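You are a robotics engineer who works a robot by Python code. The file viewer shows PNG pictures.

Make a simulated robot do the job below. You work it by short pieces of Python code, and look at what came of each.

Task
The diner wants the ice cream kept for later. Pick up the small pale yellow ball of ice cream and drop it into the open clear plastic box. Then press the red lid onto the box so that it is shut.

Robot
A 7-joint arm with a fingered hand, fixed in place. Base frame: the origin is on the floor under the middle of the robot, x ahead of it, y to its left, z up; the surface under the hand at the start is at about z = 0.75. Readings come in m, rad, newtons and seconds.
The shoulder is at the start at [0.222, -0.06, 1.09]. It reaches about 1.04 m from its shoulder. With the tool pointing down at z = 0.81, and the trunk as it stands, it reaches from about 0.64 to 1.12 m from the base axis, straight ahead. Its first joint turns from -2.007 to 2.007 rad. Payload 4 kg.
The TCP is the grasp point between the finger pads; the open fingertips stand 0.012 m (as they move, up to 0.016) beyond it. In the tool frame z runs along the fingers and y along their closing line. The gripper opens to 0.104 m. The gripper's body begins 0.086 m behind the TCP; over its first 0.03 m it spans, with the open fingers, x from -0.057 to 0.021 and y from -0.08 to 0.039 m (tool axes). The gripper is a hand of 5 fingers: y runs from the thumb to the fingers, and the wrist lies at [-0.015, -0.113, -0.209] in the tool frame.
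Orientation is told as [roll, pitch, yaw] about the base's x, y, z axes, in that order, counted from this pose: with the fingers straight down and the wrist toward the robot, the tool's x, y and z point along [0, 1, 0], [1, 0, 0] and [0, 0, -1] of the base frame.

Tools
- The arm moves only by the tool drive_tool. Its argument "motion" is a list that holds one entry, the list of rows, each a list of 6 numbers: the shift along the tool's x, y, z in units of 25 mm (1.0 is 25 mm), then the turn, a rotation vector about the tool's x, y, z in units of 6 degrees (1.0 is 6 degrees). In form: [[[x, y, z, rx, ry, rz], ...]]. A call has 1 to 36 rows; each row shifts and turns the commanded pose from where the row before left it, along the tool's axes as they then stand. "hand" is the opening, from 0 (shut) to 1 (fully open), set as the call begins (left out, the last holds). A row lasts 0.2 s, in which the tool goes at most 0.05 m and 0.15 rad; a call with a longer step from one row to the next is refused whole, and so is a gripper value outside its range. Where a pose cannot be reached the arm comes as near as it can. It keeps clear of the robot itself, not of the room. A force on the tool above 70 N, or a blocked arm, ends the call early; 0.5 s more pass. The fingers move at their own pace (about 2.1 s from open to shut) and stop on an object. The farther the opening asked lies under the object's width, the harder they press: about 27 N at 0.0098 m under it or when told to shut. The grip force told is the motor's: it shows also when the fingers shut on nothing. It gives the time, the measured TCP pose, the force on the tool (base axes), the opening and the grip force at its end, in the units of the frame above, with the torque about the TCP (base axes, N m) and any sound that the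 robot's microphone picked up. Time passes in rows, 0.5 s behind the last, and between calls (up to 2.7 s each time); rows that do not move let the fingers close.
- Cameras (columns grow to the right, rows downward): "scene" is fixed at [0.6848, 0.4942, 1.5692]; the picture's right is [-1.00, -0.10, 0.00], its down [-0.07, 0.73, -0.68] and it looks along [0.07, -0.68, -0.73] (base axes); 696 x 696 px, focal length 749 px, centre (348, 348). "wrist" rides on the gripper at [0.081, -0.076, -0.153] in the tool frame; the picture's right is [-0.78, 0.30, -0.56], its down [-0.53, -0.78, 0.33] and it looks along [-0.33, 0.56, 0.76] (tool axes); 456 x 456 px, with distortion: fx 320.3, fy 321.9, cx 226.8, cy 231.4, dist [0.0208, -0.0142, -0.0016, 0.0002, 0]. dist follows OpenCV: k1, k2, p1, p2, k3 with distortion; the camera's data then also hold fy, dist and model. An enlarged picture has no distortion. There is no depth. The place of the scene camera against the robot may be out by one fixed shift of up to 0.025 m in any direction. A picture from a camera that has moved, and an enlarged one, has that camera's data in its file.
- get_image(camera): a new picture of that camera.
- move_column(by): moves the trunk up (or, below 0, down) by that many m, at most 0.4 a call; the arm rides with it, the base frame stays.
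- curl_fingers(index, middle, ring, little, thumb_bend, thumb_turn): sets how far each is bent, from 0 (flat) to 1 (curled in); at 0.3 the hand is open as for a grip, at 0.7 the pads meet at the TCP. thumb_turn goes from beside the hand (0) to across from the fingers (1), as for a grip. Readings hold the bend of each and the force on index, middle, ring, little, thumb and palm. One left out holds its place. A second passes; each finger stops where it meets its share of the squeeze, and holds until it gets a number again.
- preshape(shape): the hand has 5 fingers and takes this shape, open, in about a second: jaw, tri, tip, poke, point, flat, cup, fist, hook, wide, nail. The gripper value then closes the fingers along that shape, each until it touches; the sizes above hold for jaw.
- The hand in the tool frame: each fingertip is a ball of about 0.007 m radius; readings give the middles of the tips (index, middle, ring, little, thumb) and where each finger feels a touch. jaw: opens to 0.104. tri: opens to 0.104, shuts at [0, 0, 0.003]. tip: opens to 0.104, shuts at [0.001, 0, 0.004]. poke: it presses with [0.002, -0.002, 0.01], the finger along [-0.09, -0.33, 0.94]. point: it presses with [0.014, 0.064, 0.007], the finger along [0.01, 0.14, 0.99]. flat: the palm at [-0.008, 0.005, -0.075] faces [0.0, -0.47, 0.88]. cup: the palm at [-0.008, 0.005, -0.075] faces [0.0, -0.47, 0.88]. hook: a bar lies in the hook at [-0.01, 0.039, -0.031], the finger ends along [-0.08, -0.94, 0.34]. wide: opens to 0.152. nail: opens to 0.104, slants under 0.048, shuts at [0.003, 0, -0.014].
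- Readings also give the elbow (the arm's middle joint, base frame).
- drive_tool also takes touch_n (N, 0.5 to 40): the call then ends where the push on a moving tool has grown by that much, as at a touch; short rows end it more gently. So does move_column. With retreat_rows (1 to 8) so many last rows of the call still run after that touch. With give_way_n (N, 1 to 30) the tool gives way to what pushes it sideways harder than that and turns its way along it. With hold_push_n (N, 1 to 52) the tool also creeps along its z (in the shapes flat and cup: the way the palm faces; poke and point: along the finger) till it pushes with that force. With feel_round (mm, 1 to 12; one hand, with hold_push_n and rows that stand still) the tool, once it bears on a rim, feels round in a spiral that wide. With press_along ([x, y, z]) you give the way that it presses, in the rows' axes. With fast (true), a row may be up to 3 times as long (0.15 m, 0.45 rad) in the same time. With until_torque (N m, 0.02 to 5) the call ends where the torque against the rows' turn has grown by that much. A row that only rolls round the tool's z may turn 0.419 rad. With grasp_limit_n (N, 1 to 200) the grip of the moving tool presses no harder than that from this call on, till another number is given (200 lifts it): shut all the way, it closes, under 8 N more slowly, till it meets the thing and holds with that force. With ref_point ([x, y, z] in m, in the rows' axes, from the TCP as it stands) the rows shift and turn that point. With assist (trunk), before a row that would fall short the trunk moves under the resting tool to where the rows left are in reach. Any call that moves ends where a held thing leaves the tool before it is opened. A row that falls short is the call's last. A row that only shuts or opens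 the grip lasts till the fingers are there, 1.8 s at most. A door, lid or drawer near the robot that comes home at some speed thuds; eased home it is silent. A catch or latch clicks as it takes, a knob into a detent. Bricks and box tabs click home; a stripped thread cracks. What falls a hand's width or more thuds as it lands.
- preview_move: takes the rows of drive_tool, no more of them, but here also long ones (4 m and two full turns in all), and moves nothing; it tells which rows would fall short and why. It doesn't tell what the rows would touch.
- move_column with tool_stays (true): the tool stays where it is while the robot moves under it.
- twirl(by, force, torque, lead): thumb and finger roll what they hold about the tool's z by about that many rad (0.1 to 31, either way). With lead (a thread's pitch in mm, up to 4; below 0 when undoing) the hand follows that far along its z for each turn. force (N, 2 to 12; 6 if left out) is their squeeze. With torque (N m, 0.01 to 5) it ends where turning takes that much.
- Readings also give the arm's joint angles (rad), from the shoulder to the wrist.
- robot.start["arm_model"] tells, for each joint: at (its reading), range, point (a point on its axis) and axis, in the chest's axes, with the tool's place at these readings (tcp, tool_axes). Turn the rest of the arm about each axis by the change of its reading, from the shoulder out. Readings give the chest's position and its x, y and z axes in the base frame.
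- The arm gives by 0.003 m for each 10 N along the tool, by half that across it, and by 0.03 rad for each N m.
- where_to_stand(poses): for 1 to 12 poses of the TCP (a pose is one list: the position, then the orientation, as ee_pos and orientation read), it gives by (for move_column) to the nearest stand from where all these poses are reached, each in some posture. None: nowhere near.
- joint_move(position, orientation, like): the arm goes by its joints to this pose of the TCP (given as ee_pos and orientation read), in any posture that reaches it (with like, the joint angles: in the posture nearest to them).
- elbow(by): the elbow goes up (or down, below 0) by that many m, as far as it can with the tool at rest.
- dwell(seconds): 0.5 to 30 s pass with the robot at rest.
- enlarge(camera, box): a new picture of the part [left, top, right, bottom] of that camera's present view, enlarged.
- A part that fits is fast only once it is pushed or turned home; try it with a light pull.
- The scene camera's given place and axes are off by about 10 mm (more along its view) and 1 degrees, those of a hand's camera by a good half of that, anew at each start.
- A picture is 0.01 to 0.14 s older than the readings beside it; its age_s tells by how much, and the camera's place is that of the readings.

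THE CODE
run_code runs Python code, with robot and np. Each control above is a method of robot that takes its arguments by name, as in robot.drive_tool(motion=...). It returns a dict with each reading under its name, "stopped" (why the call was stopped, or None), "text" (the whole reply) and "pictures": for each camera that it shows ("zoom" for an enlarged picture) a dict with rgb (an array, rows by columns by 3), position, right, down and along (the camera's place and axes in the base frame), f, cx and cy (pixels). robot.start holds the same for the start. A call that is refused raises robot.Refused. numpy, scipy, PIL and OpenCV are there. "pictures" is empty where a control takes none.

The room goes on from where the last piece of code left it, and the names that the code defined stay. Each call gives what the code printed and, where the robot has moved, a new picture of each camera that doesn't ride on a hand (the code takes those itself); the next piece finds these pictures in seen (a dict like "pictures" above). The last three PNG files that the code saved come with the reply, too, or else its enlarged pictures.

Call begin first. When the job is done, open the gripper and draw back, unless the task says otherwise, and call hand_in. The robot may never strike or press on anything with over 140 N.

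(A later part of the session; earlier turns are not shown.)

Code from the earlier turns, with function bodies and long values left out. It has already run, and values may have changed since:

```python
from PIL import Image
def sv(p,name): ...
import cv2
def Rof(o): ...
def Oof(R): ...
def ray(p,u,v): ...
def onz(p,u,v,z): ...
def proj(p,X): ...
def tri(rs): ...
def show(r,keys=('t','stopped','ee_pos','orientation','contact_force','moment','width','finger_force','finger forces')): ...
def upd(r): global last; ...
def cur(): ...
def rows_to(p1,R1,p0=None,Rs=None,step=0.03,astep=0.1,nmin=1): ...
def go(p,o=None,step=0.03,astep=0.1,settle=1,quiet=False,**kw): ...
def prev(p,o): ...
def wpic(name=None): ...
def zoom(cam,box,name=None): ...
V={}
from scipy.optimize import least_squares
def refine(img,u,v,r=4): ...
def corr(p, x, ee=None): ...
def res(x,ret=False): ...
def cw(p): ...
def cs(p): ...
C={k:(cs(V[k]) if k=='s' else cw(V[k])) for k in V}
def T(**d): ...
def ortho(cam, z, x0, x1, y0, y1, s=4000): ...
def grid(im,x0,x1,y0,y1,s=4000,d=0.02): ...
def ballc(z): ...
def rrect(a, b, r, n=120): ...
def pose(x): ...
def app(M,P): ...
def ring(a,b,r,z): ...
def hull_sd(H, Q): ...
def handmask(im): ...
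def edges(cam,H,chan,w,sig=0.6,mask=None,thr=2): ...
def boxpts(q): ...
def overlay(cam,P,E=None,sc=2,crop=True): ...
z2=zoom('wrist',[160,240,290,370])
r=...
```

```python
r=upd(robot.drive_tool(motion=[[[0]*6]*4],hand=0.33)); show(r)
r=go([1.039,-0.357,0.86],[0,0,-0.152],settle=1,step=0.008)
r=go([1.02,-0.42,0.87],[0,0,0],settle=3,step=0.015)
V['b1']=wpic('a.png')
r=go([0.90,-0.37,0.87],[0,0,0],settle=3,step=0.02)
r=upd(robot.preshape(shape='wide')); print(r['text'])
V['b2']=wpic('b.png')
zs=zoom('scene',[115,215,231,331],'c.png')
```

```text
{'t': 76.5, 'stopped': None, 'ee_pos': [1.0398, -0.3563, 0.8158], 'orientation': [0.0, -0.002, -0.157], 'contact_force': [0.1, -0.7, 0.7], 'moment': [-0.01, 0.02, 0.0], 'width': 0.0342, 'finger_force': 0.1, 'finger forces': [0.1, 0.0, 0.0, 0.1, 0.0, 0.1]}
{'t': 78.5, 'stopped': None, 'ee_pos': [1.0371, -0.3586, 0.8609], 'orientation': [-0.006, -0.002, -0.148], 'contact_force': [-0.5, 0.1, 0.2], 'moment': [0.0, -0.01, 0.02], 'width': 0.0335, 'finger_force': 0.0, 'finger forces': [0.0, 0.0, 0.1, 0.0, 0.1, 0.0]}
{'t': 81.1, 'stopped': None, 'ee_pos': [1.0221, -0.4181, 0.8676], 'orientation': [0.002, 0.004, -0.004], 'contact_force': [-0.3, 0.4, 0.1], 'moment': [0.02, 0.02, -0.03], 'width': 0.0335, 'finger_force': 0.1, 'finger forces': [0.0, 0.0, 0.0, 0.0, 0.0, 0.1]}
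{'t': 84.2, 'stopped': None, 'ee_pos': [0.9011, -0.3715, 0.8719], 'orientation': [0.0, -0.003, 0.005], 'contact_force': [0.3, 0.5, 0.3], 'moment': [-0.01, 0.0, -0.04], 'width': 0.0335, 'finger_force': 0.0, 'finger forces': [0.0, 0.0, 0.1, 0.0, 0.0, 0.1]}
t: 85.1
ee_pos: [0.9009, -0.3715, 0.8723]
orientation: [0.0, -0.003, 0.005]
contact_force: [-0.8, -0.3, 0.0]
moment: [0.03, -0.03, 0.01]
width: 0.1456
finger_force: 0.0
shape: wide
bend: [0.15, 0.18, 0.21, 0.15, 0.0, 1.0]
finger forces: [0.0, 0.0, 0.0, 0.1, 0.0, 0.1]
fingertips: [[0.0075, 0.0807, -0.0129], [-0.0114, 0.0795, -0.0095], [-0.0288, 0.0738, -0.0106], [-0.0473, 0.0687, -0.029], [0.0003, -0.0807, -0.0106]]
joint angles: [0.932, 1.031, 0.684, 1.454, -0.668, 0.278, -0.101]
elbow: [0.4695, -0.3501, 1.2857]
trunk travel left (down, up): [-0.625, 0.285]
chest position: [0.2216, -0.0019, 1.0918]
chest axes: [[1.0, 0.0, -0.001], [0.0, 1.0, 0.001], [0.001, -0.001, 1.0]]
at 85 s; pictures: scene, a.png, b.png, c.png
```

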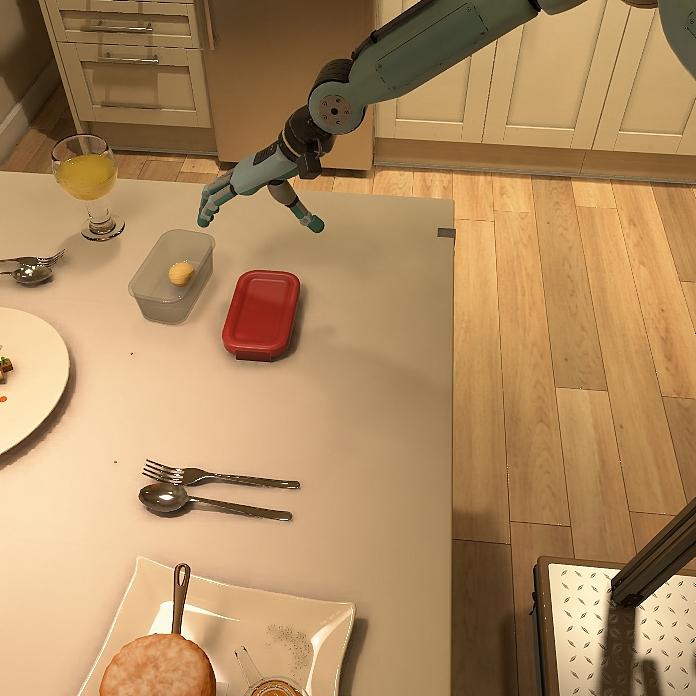

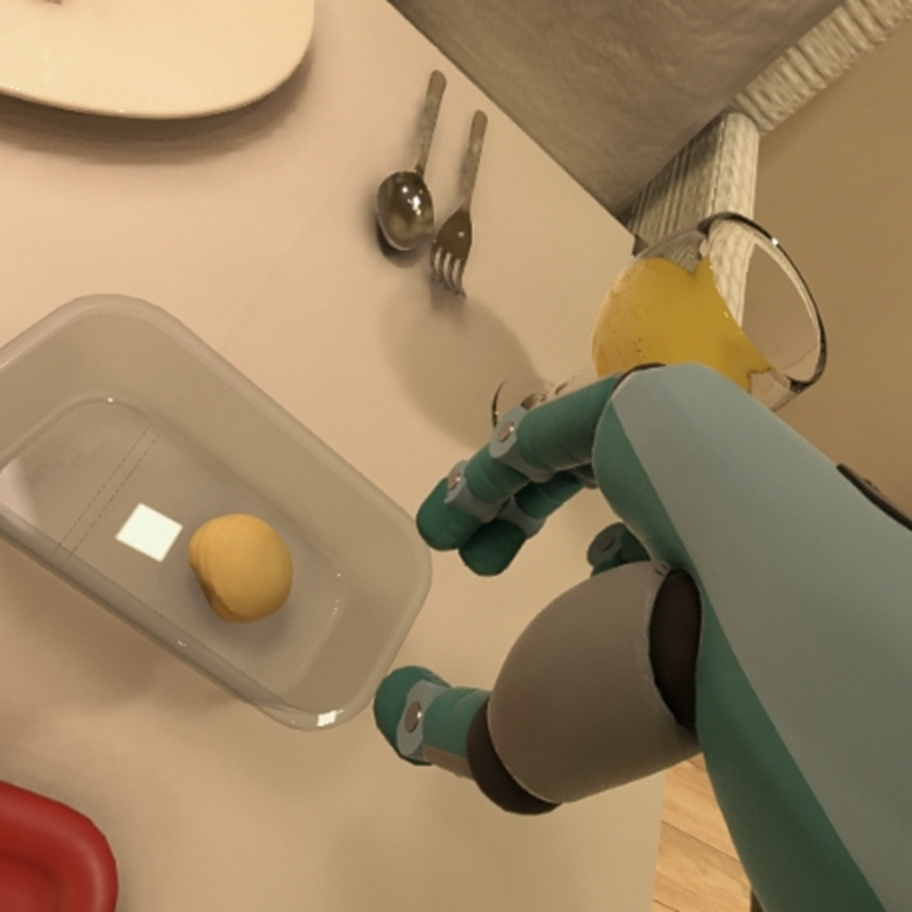

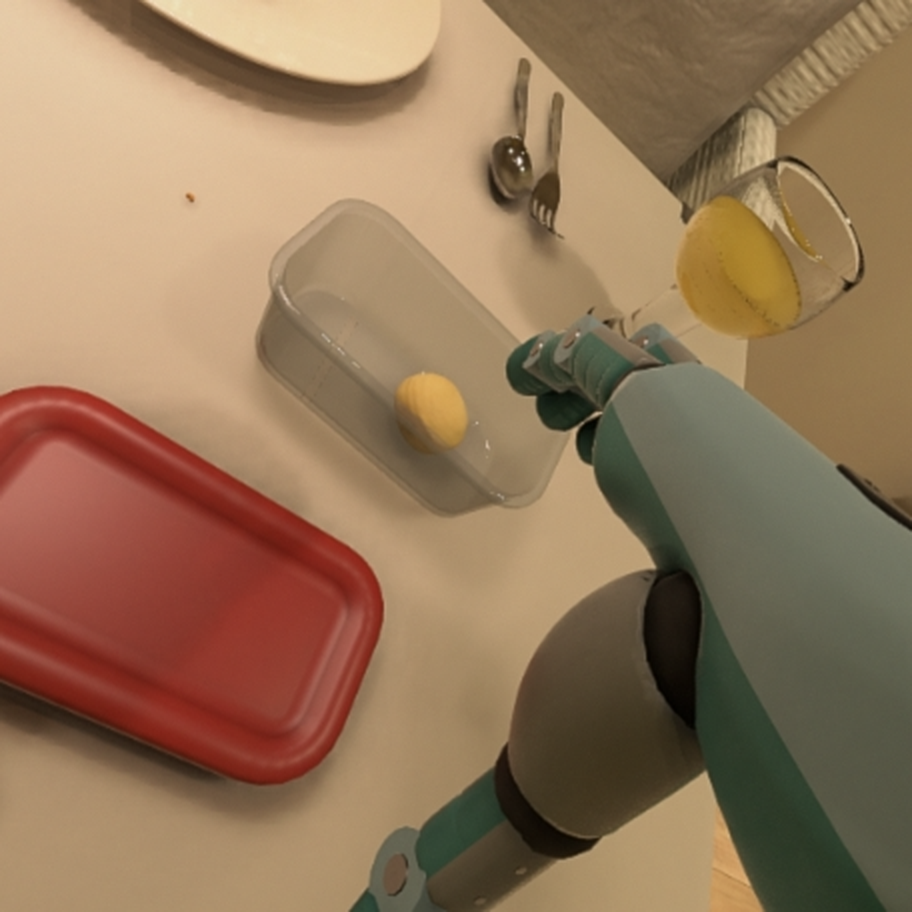

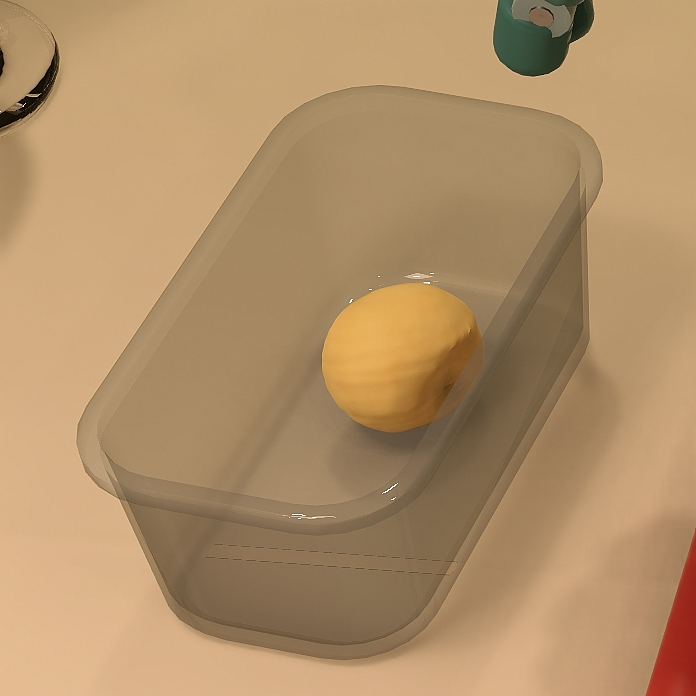

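```python
for k in ['b1','b2','h7','h8','h9']: C[k]=cw(V[k])
C['zb2']=cs(zs)
def redch(im):
    im=im.astype(float); return 100*(im[...,1]+3)/(im[...,0]+6)
def lidlocal(q):
    a,b,r,h,rr,tw,td,tz,to=q   # origin: lid top centre
    P=[ring(a,b,r,-h)]
    for t in np.linspace(0,np.pi/2,5):
        d=rr*(1-np.cos(t)); P.append(ring(a-d,b-d,r-d,-rr+rr*np.sin(t)))
    return np.vstack(P)
def tabs(q):
    a,b,r,h,rr,tw,td,tz,to=q
    return np.array([[sx*tw,sy*(b+to),z] for sy in(1,-1) for sx in(1,-1) for z in(-td,-tz)])
ql=np.array([0.048,0.084,0.028,0.016,0.006,0.024,0.022,0.006,0.001]); pl=np.array([0.897,-0.311,0.773,0,0,-0.007])
print('tab corners')
for uv in [(179,567),(385,582),(187,629),(392,645)]: print(onz(C['zl'],*uv,0.749),onz(C['zl'],*uv,0.768))
ks=['w1','w2','w3','w4','w5','w6','w7','z0','zl','b2']
def notab(cam,E,M,q,m=3):
    Tp=app(M,tabs(q)*[1.15,1,1]); keep=np.ones(len(E),bool)
    for i in (0,4):
        H=proj(cam,np.vstack([Tp[i:i+4],Tp[i:i+4]+[0,0,.0005]+M[:3,1]*.0005]))
        keep&=hull_sd(H,E)>m
    return E[keep]
for wd in (5,3,2):
    E={}
    for k in ks:
        cam=C[k]; sc=3 if k in('zl','z0') else 1
        e=edges(cam,proj(cam,app(pose(pl),lidlocal(ql))),redch(cam['rgb']),wd*sc,0.6*sc**.5,None if k=='zl' else handmask(cam['rgb'])&(cv2.dilate((cam['rgb'][...,1]>cam['rgb'][...,0]).astype('u1'),np.ones((11,11)))>0),thr=4/sc)
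        E[k]=notab(cam,e,pose(pl),ql,2*sc)
    def rl(x):
        P=app(pose([x[0],x[1],x[2],0,0,x[3]]),lidlocal(np.r_[x[4:9],ql[5:]]))
        return np.r_[np.concatenate([hull_sd(proj(C[k],P),E[k])/C[k]['f']*np.linalg.norm(C[k]['position']-pl[:3])*1000 for k in ks]),(x[8]-0.006)*1000]
    s=least_squares(rl,np.r_[pl[:3],pl[5],ql[:5]],x_scale=0.001,loss='soft_l1',f_scale=0.5)
    pl[:3]=s.x[:3];pl[5]=s.x[3];ql[:5]=s.x[4:]; print(s.x,np.median(np.abs(s.fun)))
ims=[overlay(C[k],app(pose(pl),lidlocal(ql)),E[k],1 if k in('zl','z0') else 2) for k in ks if k!='w2']
Image.fromarray(np.vstack([np.hstack(ims[i:i+3]) for i in(0,3,6)])).save('a.png')
for h in (0.8,0.65,0.58):
    r=upd(robot.drive_tool(motion=[[[0]*6]*3],hand=h)); print(h,r['width'],r['fingertips'])
```

```text
tab corners
[ 0.9274 -0.2444  0.749 ] [ 0.9218 -0.2274  0.768 ]
[ 0.8767 -0.2445  0.749 ] [ 0.8723 -0.2274  0.768 ]
[ 0.9214 -0.2247  0.749 ] [ 0.916  -0.2081  0.768 ]
[ 0.8716 -0.2244  0.749 ] [ 0.8673 -0.2079  0.768 ]
[ 0.8973 -0.3106  0.773  -0.0037  0.0474  0.0837  0.0283  0.018  -0.0011] 0.434193553340341
[ 0.8973 -0.3107  0.7727 -0.0033  0.0474  0.084   0.0287  0.0177 -0.0012] 0.46521209198937874
[ 0.8973 -0.3108  0.7731 -0.0038  0.0476  0.0841  0.0291  0.0181 -0.0009] 0.34566840476566685
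0.8 0.1209 [[0.0059, 0.0676, -0.0031], [-0.0111, 0.068, -0.0013], [-0.0283, 0.0693, -0.0046], [-0.0429, 0.0649, -0.0253], [0.0001, -0.068, -0.0025]]
0.65 0.0968 [[0.0065, 0.0535, 0.0045], [-0.0112, 0.0561, 0.0039], [-0.0281, 0.0571, 0.0003], [-0.0431, 0.0522, -0.016], [0.0004, -0.0574, 0.0024]]
0.58 0.088 [[0.0062, 0.0506, 0.0041], [-0.011, 0.0506, 0.0039], [-0.0271, 0.0521, -0.0004], [-0.0429, 0.0496, -0.0157], [0.0, -0.0505, 0.0029]]
at 90 s; pictures: scene, a.png
```

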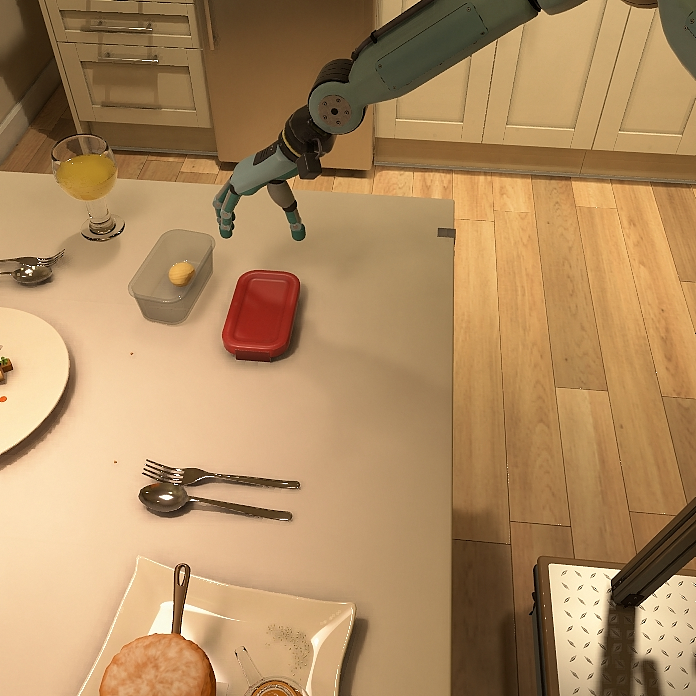

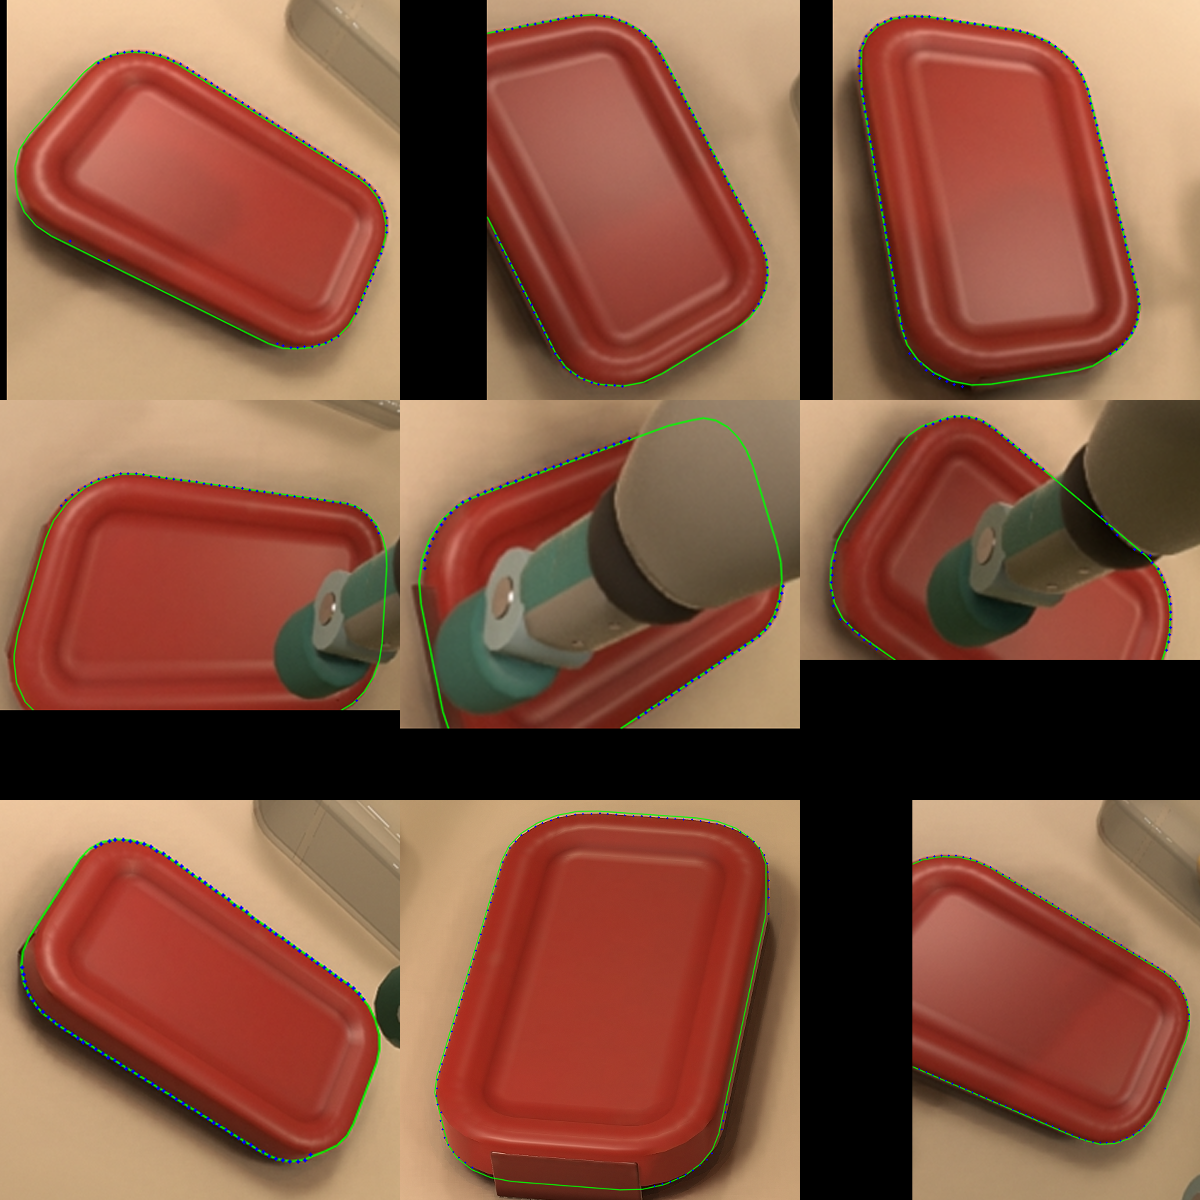

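```python
r=go([0.8973,-0.309,0.81],[0,0,-0.004],settle=2,step=0.015,hand=0.76)
V['l1']=wpic()
r=go([0.8973,-0.309,0.7665],[0,0,-0.004],settle=2,step=0.005,touch_n=3)
print(r['fingertips'])
V['l2']=wpic('a.png')
zs=zoom('scene',[190,230,340,380],'b.png')
```

```text
{'t': 91.8, 'stopped': None, 'ee_pos': [0.8957, -0.3102, 0.8092], 'orientation': [0.002, 0.0, -0.004], 'contact_force': [0.4, 0.0, 0.6], 'moment': [0.02, 0.01, 0.01], 'width': 0.1159, 'finger_force': 0.0, 'finger forces': [0.0, 0.1, 0.0, 0.1, 0.1, 0.0]}
{'t': 94.2, 'stopped': None, 'ee_pos': [0.8976, -0.308, 0.766], 'orientation': [0.002, 0.0, -0.004], 'contact_force': [0.4, 0.5, 0.6], 'moment': [-0.01, -0.01, 0.01], 'width': 0.1159, 'finger_force': 0.0, 'finger forces': [0.0, 0.1, 0.0, 0.0, 0.0, 0.0]}
[[0.0063, 0.0637, 0.0007], [-0.0109, 0.0654, 0.0007], [-0.0275, 0.0645, -0.0026], [-0.043, 0.0624, -0.0236], [0.0008, -0.0656, -0.0019]]
at 94 s; pictures: scene, a.png, b.png
```

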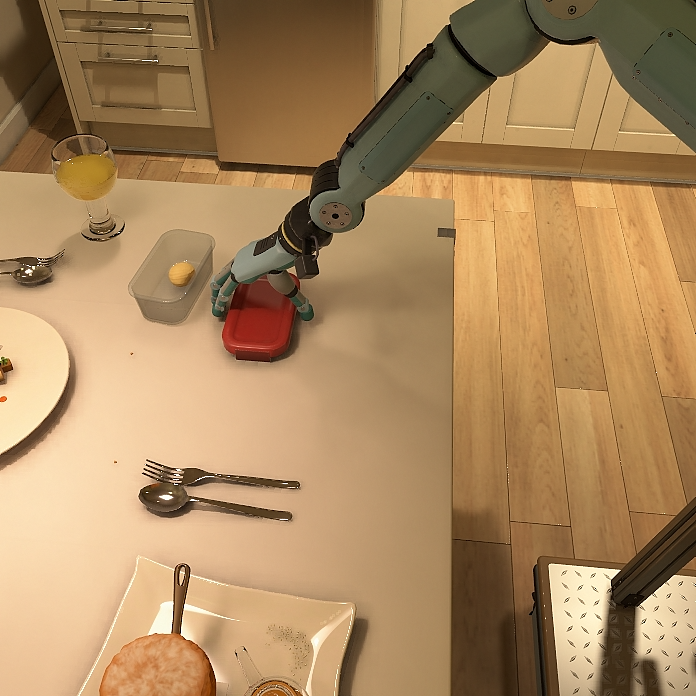

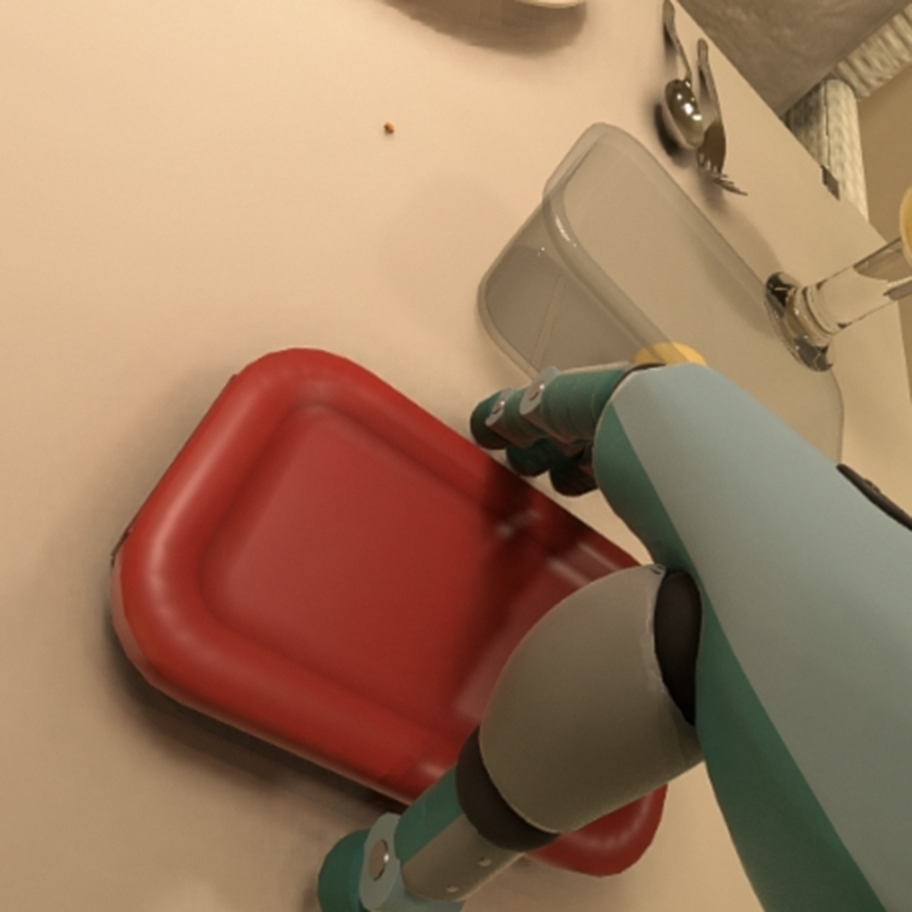

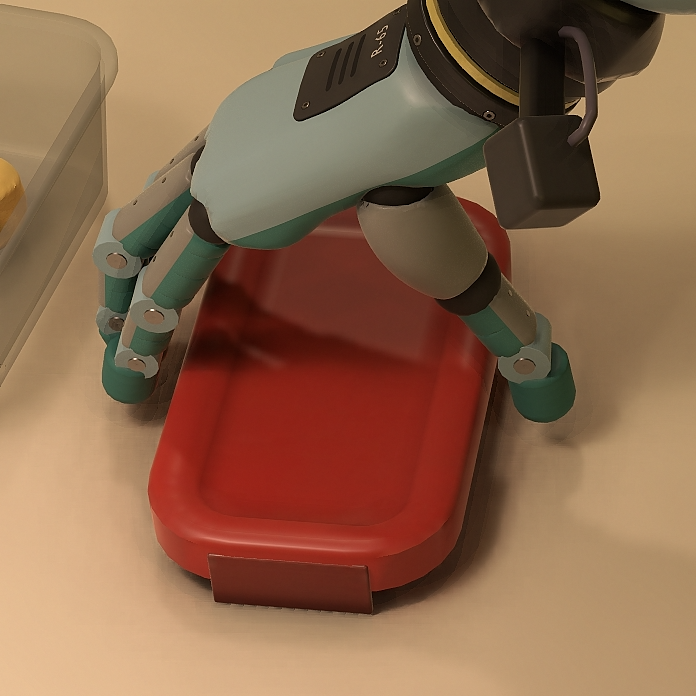

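```python
r=upd(robot.drive_tool(motion=[[[0]*6]*8],hand=0.55,grasp_limit_n=10)); print(r['text'])
V['l3']=wpic('a.png')
zs=zoom('scene',[190,230,340,380],'b.png')
```

```text
t: 96.6
ee_pos: [0.8986, -0.3071, 0.7666]
orientation: [0.003, -0.002, -0.004]
contact_force: [-0.6, -0.4, 2.3]
mean force: [-0.34, 0.01, 1.7]
moment: [0.06, 0.0, -0.02]
width: 0.0946
finger_force: 9.6
shape: wide
bend: [0.33, 0.33, 0.34, 0.37, 0.33, 0.98]
finger forces: [7.0, 1.7, 1.9, 0.1, 10.3, 0.0]
fingertips: [[0.006, 0.0558, 0.0028], [-0.0108, 0.0544, 0.0042], [-0.0287, 0.0545, 0.0], [-0.043, 0.0509, -0.016], [0.0001, -0.0575, 0.0022]]
touch: [[0.0068, 0.0497, -0.0087], [-0.0112, 0.0495, 0.0037], [-0.0282, 0.0497, -0.0001], -, [0.0019, -0.0491, -0.0095]]
joint angles: [0.695, 1.082, 0.391, 1.541, -0.642, -0.01, 0.045]
elbow: [0.5302, -0.2996, 1.2595]
joints allow a turn about the tool's z of: [2.618, -1.745]
trunk travel left (down, up): [-0.625, 0.285]
chest position: [0.2215, -0.0017, 1.0918]
chest axes: [[1.0, 0.0, -0.001], [0.0, 1.0, 0.0008], [0.001, -0.0008, 1.0]]
at 97 s; pictures: scene, a.png, b.png
```

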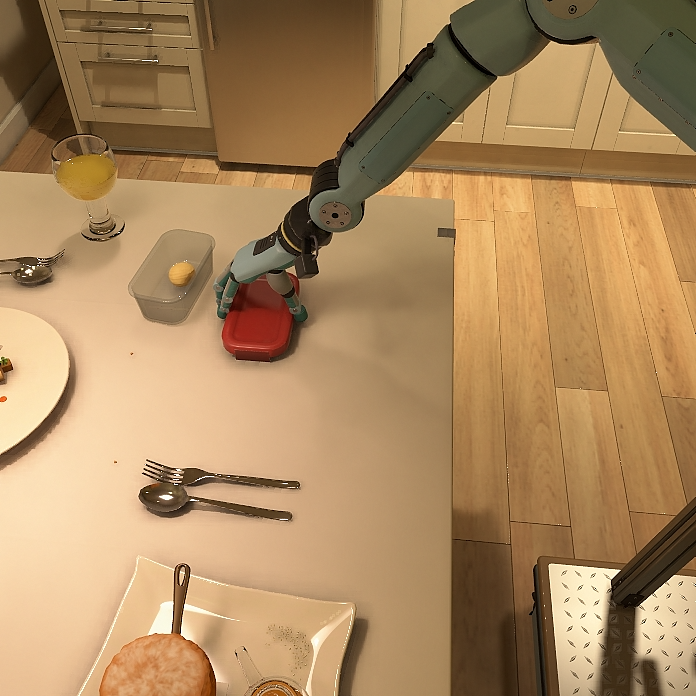

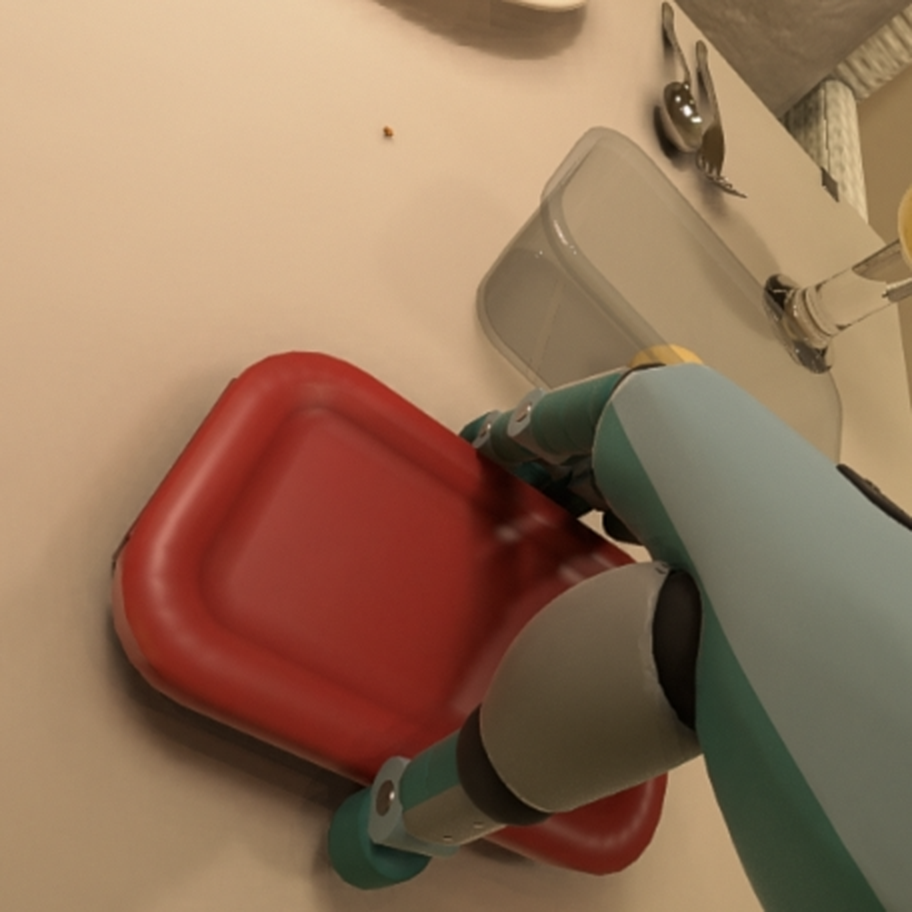

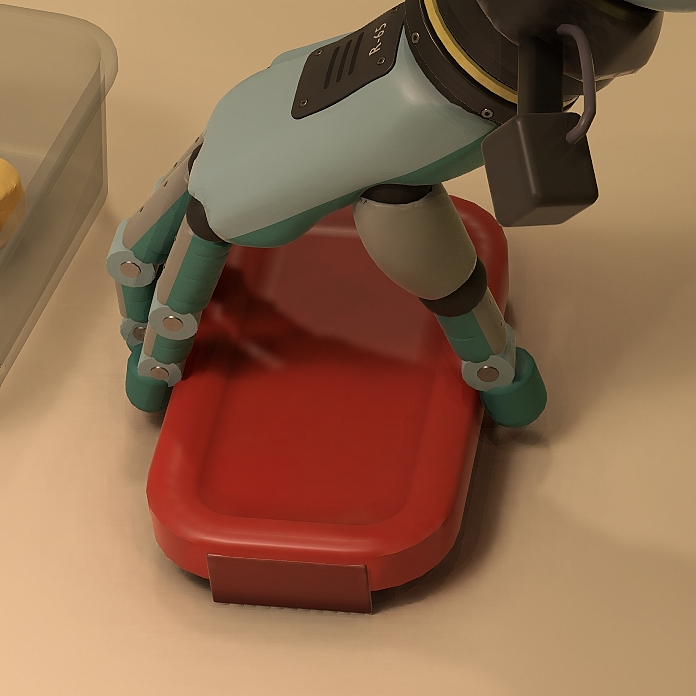

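```python
r=go([0.898,-0.308,0.79],[0,0,-0.004],settle=3,step=0.004); print(r['fingertips'])
V['l4']=wpic('a.png')
zs=zoom('scene',[190,230,340,380],'b.png'); V['zl4']=zs
r=upd(robot.dwell(seconds=3)); show(r)
V['l5']=wpic('c.png')
```

```text
{'t': 98.5, 'stopped': None, 'ee_pos': [0.8968, -0.308, 0.7889], 'orientation': [-0.006, 0.007, -0.003], 'contact_force': [-0.1, 0.2, 0.3], 'moment': [0.0, 0.05, -0.02], 'width': 0.0957, 'finger_force': 10.2, 'finger forces': [5.8, 2.3, 1.0, 0.0, 8.8, 0.0]}
['touch: [[0.0079, 0.0474, -0.0045], [-0.0116, 0.0472, 0.0049], [-0.0268, 0.0482, 0.0006], -, [0.0005, -0.0499, -0.0005]]']
[[0.0062, 0.0547, 0.0047], [-0.0106, 0.0544, 0.0039], [-0.0277, 0.0533, 0.0009], [-0.0423, 0.049, -0.0144], [0.0001, -0.0563, 0.0027]]
{'t': 101.5, 'stopped': None, 'ee_pos': [0.8968, -0.308, 0.7889], 'orientation': [-0.006, 0.007, -0.003], 'contact_force': [-1.0, 0.6, 0.5], 'moment': [-0.04, 0.01, 0.03], 'width': 0.0961, 'finger_force': 9.8, 'finger forces': [5.3, 2.1, 1.4, 0.0, 8.5, 0.0]}
['touch: [[0.0061, 0.0476, -0.0039], [-0.0106, 0.0479, 0.0055], [-0.0279, 0.0477, 0.0006], -, [0.0002, -0.0497, -0.0009]]']
at 102 s; pictures: scene, a.png, b.png, c.png
```

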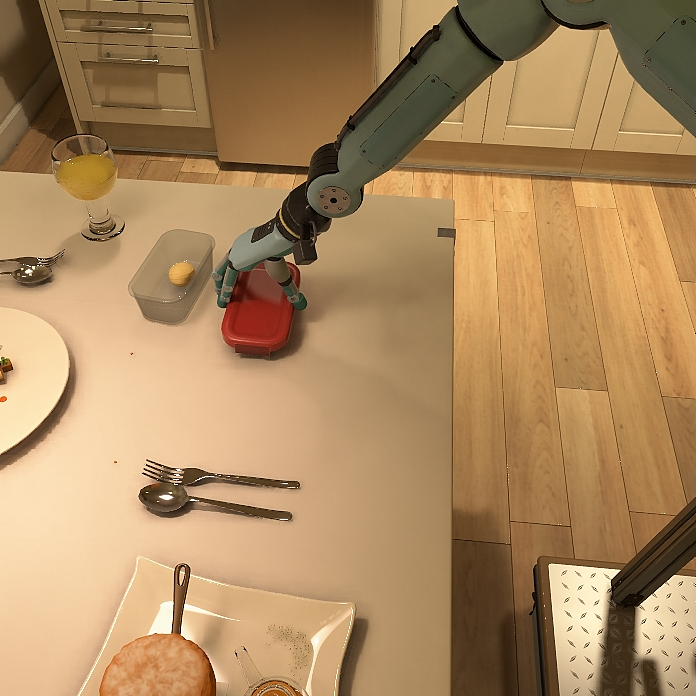

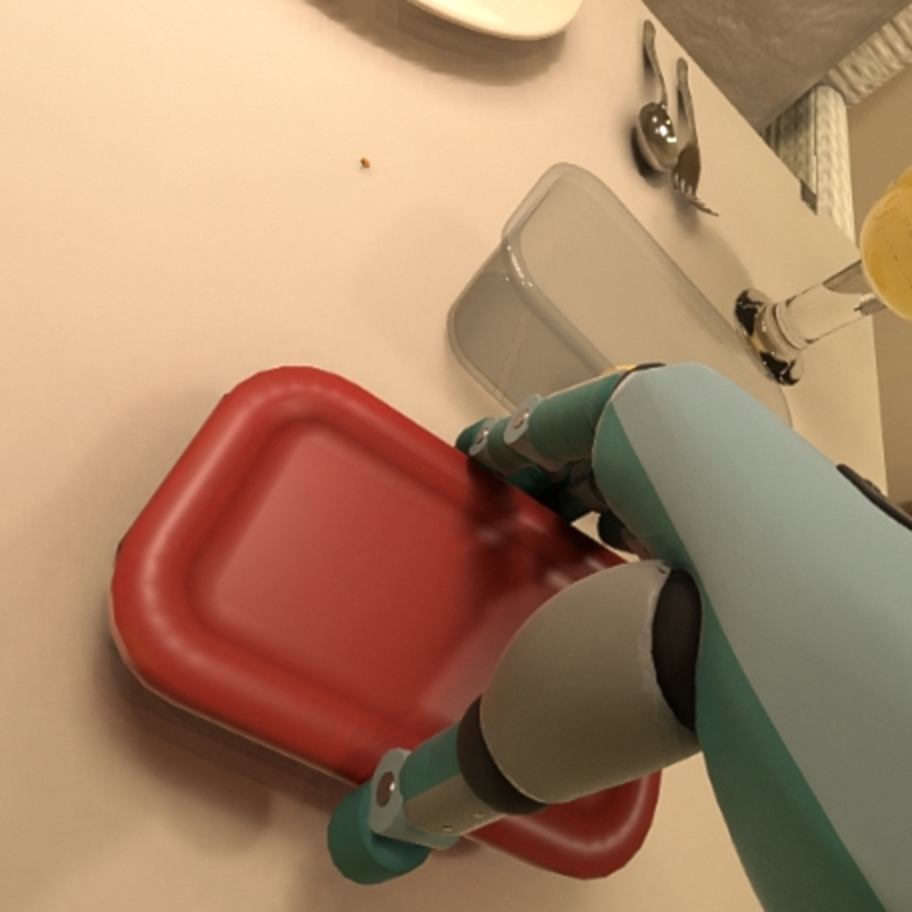

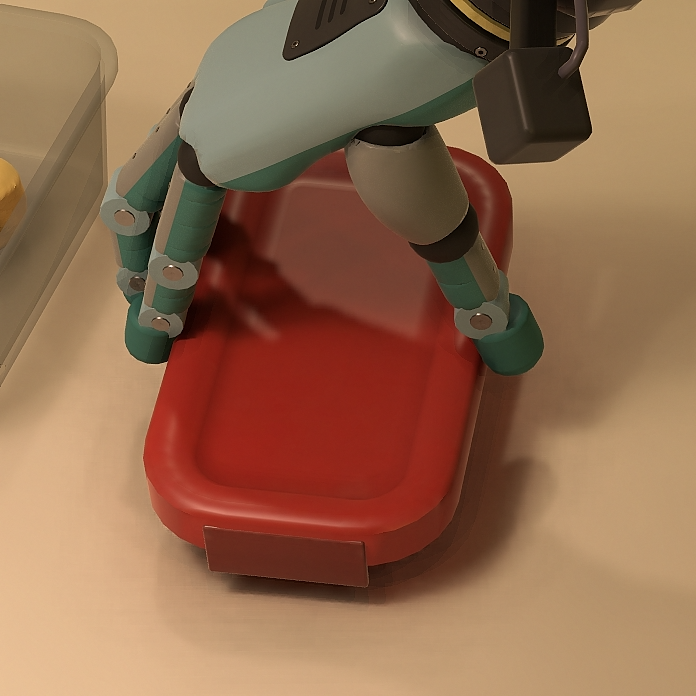

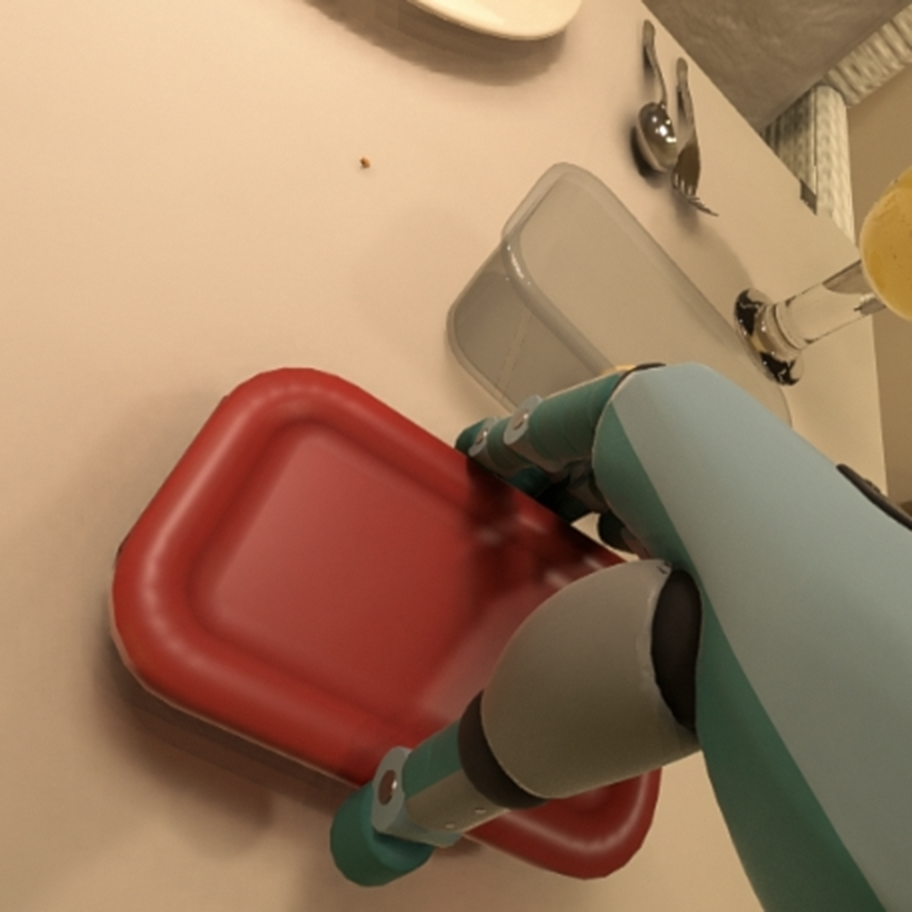

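```python
ql[4]=0.0
ql[:4]=[0.0476,0.0841,0.029,0.0181]
def lidlocal(q):
    a,b,r,h=q[:4]
    return np.vstack([ring(a,b,r,-h),ring(a,b,r,0.0)])
def greenmask(im,n=9):
    im=im.astype(float); m=(im[...,1]>0.86*im[...,0])|(im.sum(2)<45)
    return cv2.dilate(m.astype('u1'),np.ones((n,n)))>0
def fitlid(cams,p0,wds=(8,4,2),prior=None,name=None,fix=None):
    p=np.array(p0,float)
    for wd in wds:
        Es=[]
        for cam in cams:
            d=np.linalg.norm(cam['position']-p[:3]); sc=max(1,cam['f']/d/1500)
            e=edges(cam,proj(cam,app(pose(p),lidlocal(ql))),redch(cam['rgb']),wd*sc,0.6*sc**.5,greenmask(cam['rgb'],int(3*sc)*2+1),thr=5/sc)
            Es.append(notab(cam,e,pose(p),ql,2*sc))
        def f(x):
            P=app(pose(x),lidlocal(ql))
            r=np.concatenate([hull_sd(proj(c,P),e)/c['f']*np.linalg.norm(c['position']-x[:3])*1000 for c,e in zip(cams,Es)])
            return np.r_[r,(x-p0)/(np.array([.02,.02,.02,.1,.1,.1]) if prior is None else prior)]
        s=least_squares(f,p,x_scale=[.001]*3+[.01]*3,loss='cauchy',f_scale=0.5); p=s.x
    if name: Image.fromarray(np.hstack([overlay(c,app(pose(p),lidlocal(ql)),e,2) for c,e in zip(cams,Es)])).save(name)
    return p,np.median(np.abs(s.fun))
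print(fitlid([cw(V['l2'])],pl))
print(fitlid([cw(V['l3'])],pl))
p0=pl+[0,0,0.015,0,0,0]
print(fitlid([cw(V['l4'])],p0)); print(fitlid([cw(V['l5'])],p0))
print(fitlid([cw(V['l4']),cs(V['zl4'])],p0,name='a.png'))
r=upd(robot.dwell(seconds=10)); show(r)
V['l6']=wpic('c.png'); V['zl6']=zoom('scene',[190,230,340,380],'b.png')
print(fitlid([cw(V['l6'])],p0))
print(fitlid([cw(V['l6']),cs(V['zl6'])],p0))
```

```text
(array([ 0.8976, -0.3107,  0.7755, -0.011 , -0.0101, -0.0115]), np.float64(0.0947863407189841))
(array([ 0.8992, -0.3094,  0.775 , -0.0111, -0.009 , -0.0089]), np.float64(0.06865440552676708))
(array([ 0.898 , -0.3111,  0.7912, -0.0761, -0.0479, -0.0173]), np.float64(0.17263904486485193))
(array([ 0.8976, -0.3112,  0.7909, -0.0816, -0.0696, -0.0094]), np.float64(0.16400464374753987))
(array([ 0.897 , -0.3117,  0.7907, -0.0891, -0.1148, -0.0057]), np.float64(0.29667919763756206))
{'t': 111.5, 'stopped': None, 'ee_pos': [0.8968, -0.308, 0.7889], 'orientation': [-0.006, 0.007, -0.003], 'contact_force': [0.0, -0.4, -0.2], 'moment': [0.03, 0.02, -0.02], 'width': 0.0954, 'finger_force': 10.0, 'finger forces': [7.5, 1.2, 0.8, 0.0, 9.6, 0.0]}
['touch: [[0.006, 0.0462, -0.002], [-0.0104, 0.046, 0.0045], [-0.0283, 0.0459, 0.0009], -, [0.0006, -0.0513, -0.0018]]']
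(array([ 0.8958, -0.3121,  0.7865, -0.1028, -0.1151,  0.0046]), np.float64(0.13239784467111587))
(array([ 0.8957, -0.3125,  0.7868, -0.0888, -0.1006,  0.0036]), np.float64(0.20672381813127433))
at 112 s; pictures: scene, a.png, c.png, b.png
```

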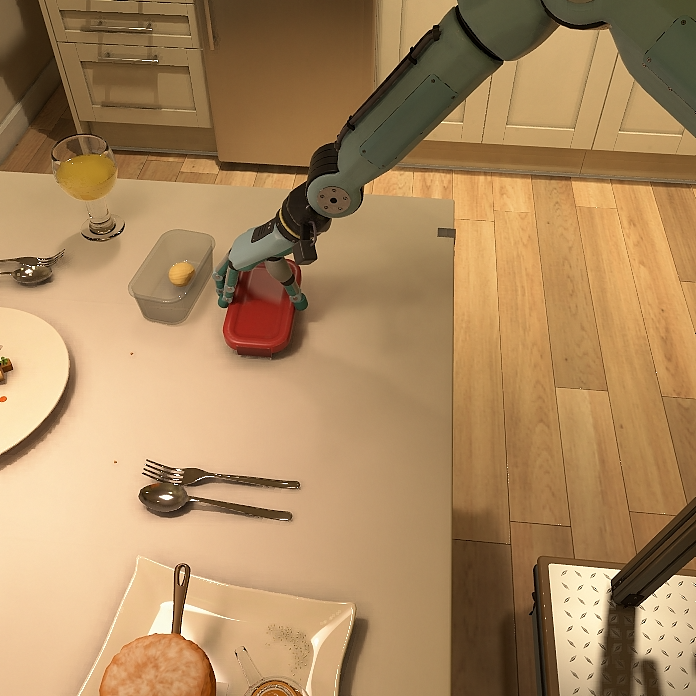

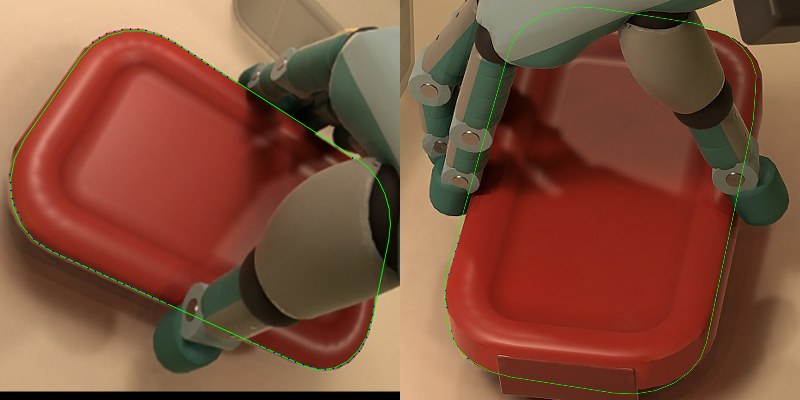

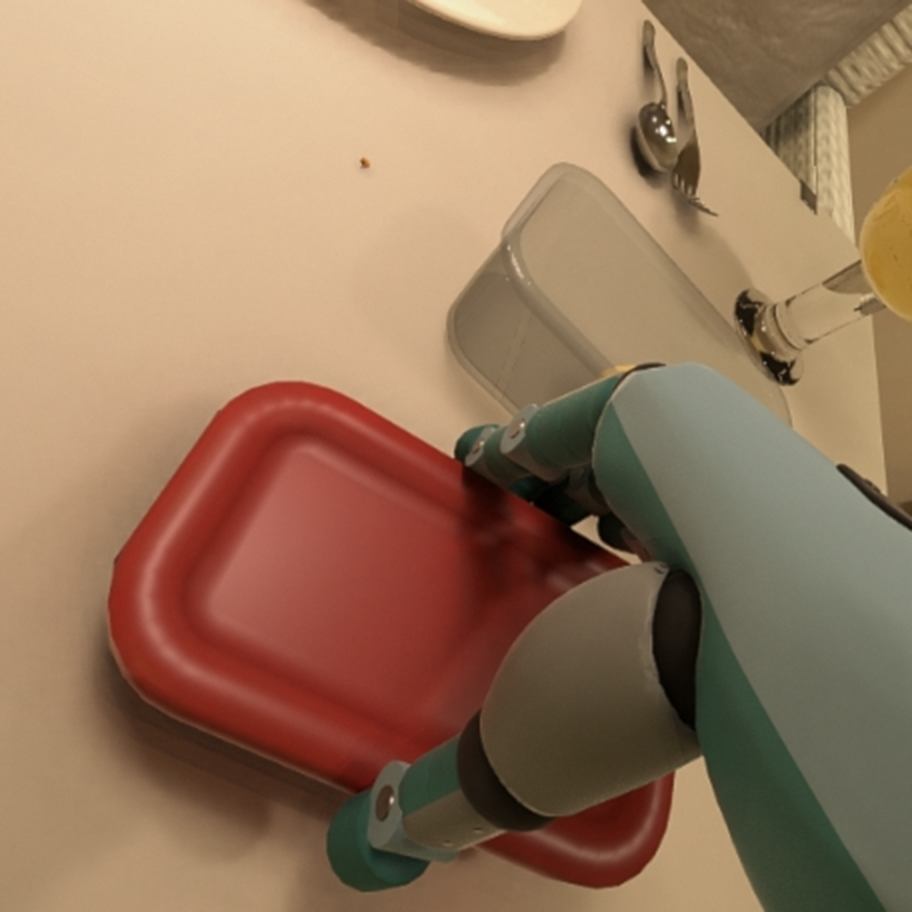

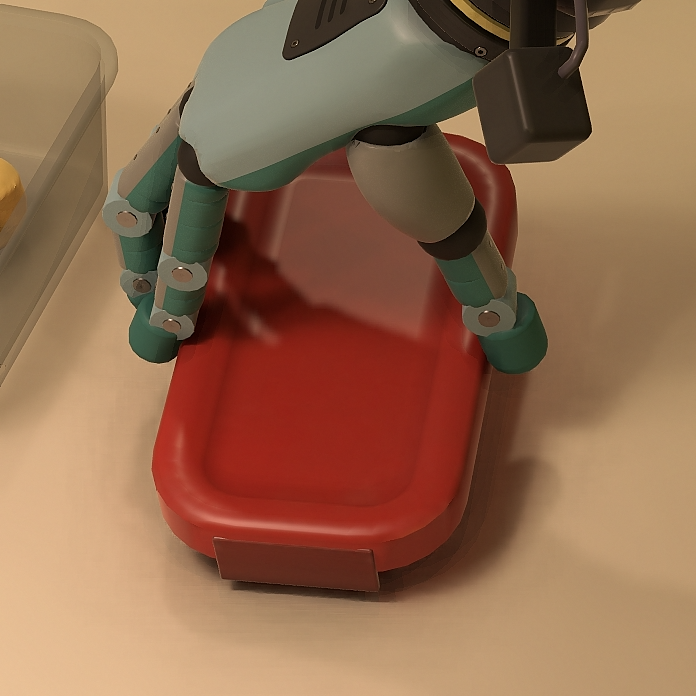

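```python
r=go([0.8975,-0.307,0.7745],[0,0,-0.004],settle=2,step=0.002,touch_n=3)
V['l7']=wpic(); print(fitlid([cw(V['l7'])],pl+[0,0,0.002,-0.03,-0.03,0]))
r=upd(robot.drive_tool(motion=[[[0]*6]*4],hand=0.74)); show(r)
V['l8']=wpic('a.png'); V['zl8']=zoom('scene',[190,230,340,380],'b.png')
print(fitlid([cw(V['l8'])],pl+[0,0,0.002,0,0,0]))
print(fitlid([cw(V['l8']),cs(V['zl8'])],pl+[0,0,0.002,0,0,0]))
```

```text
{'t': 113.7, 'stopped': None, 'ee_pos': [0.897, -0.3077, 0.7758], 'orientation': [-0.003, -0.001, -0.012], 'contact_force': [-0.2, -0.4, -0.5], 'moment': [0.04, -0.02, -0.01], 'width': 0.0954, 'finger_force': 10.4, 'finger forces': [7.8, 1.3, 0.8, 0.0, 9.7, 0.0]}
['touch: [[0.0048, 0.0459, -0.0022], [-0.0113, 0.0465, 0.0047], [-0.0274, 0.0462, 0.0009], -, [0.0002, -0.0512, -0.0018]]']
(array([ 0.8945, -0.311 ,  0.7768, -0.0266, -0.0192, -0.0323]), np.float64(0.17313953878424354))
{'t': 115.7, 'stopped': None, 'ee_pos': [0.8969, -0.3079, 0.7758], 'orientation': [-0.003, -0.001, -0.012], 'contact_force': [-0.1, -0.1, -0.6], 'moment': [0.01, 0.01, 0.04], 'width': 0.1126, 'finger_force': 0.0, 'finger forces': [0.0, 0.0, 0.0, 0.1, 0.0, 0.0]}
(array([ 0.8954, -0.3107,  0.7756, -0.0133, -0.0091, -0.0344]), np.float64(0.09965933268956612))
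(array([ 0.8952, -0.3102,  0.7752, -0.0245, -0.0217, -0.037 ]), np.float64(0.19799278435258685))
at 116 s; pictures: scene, a.png, b.png
```

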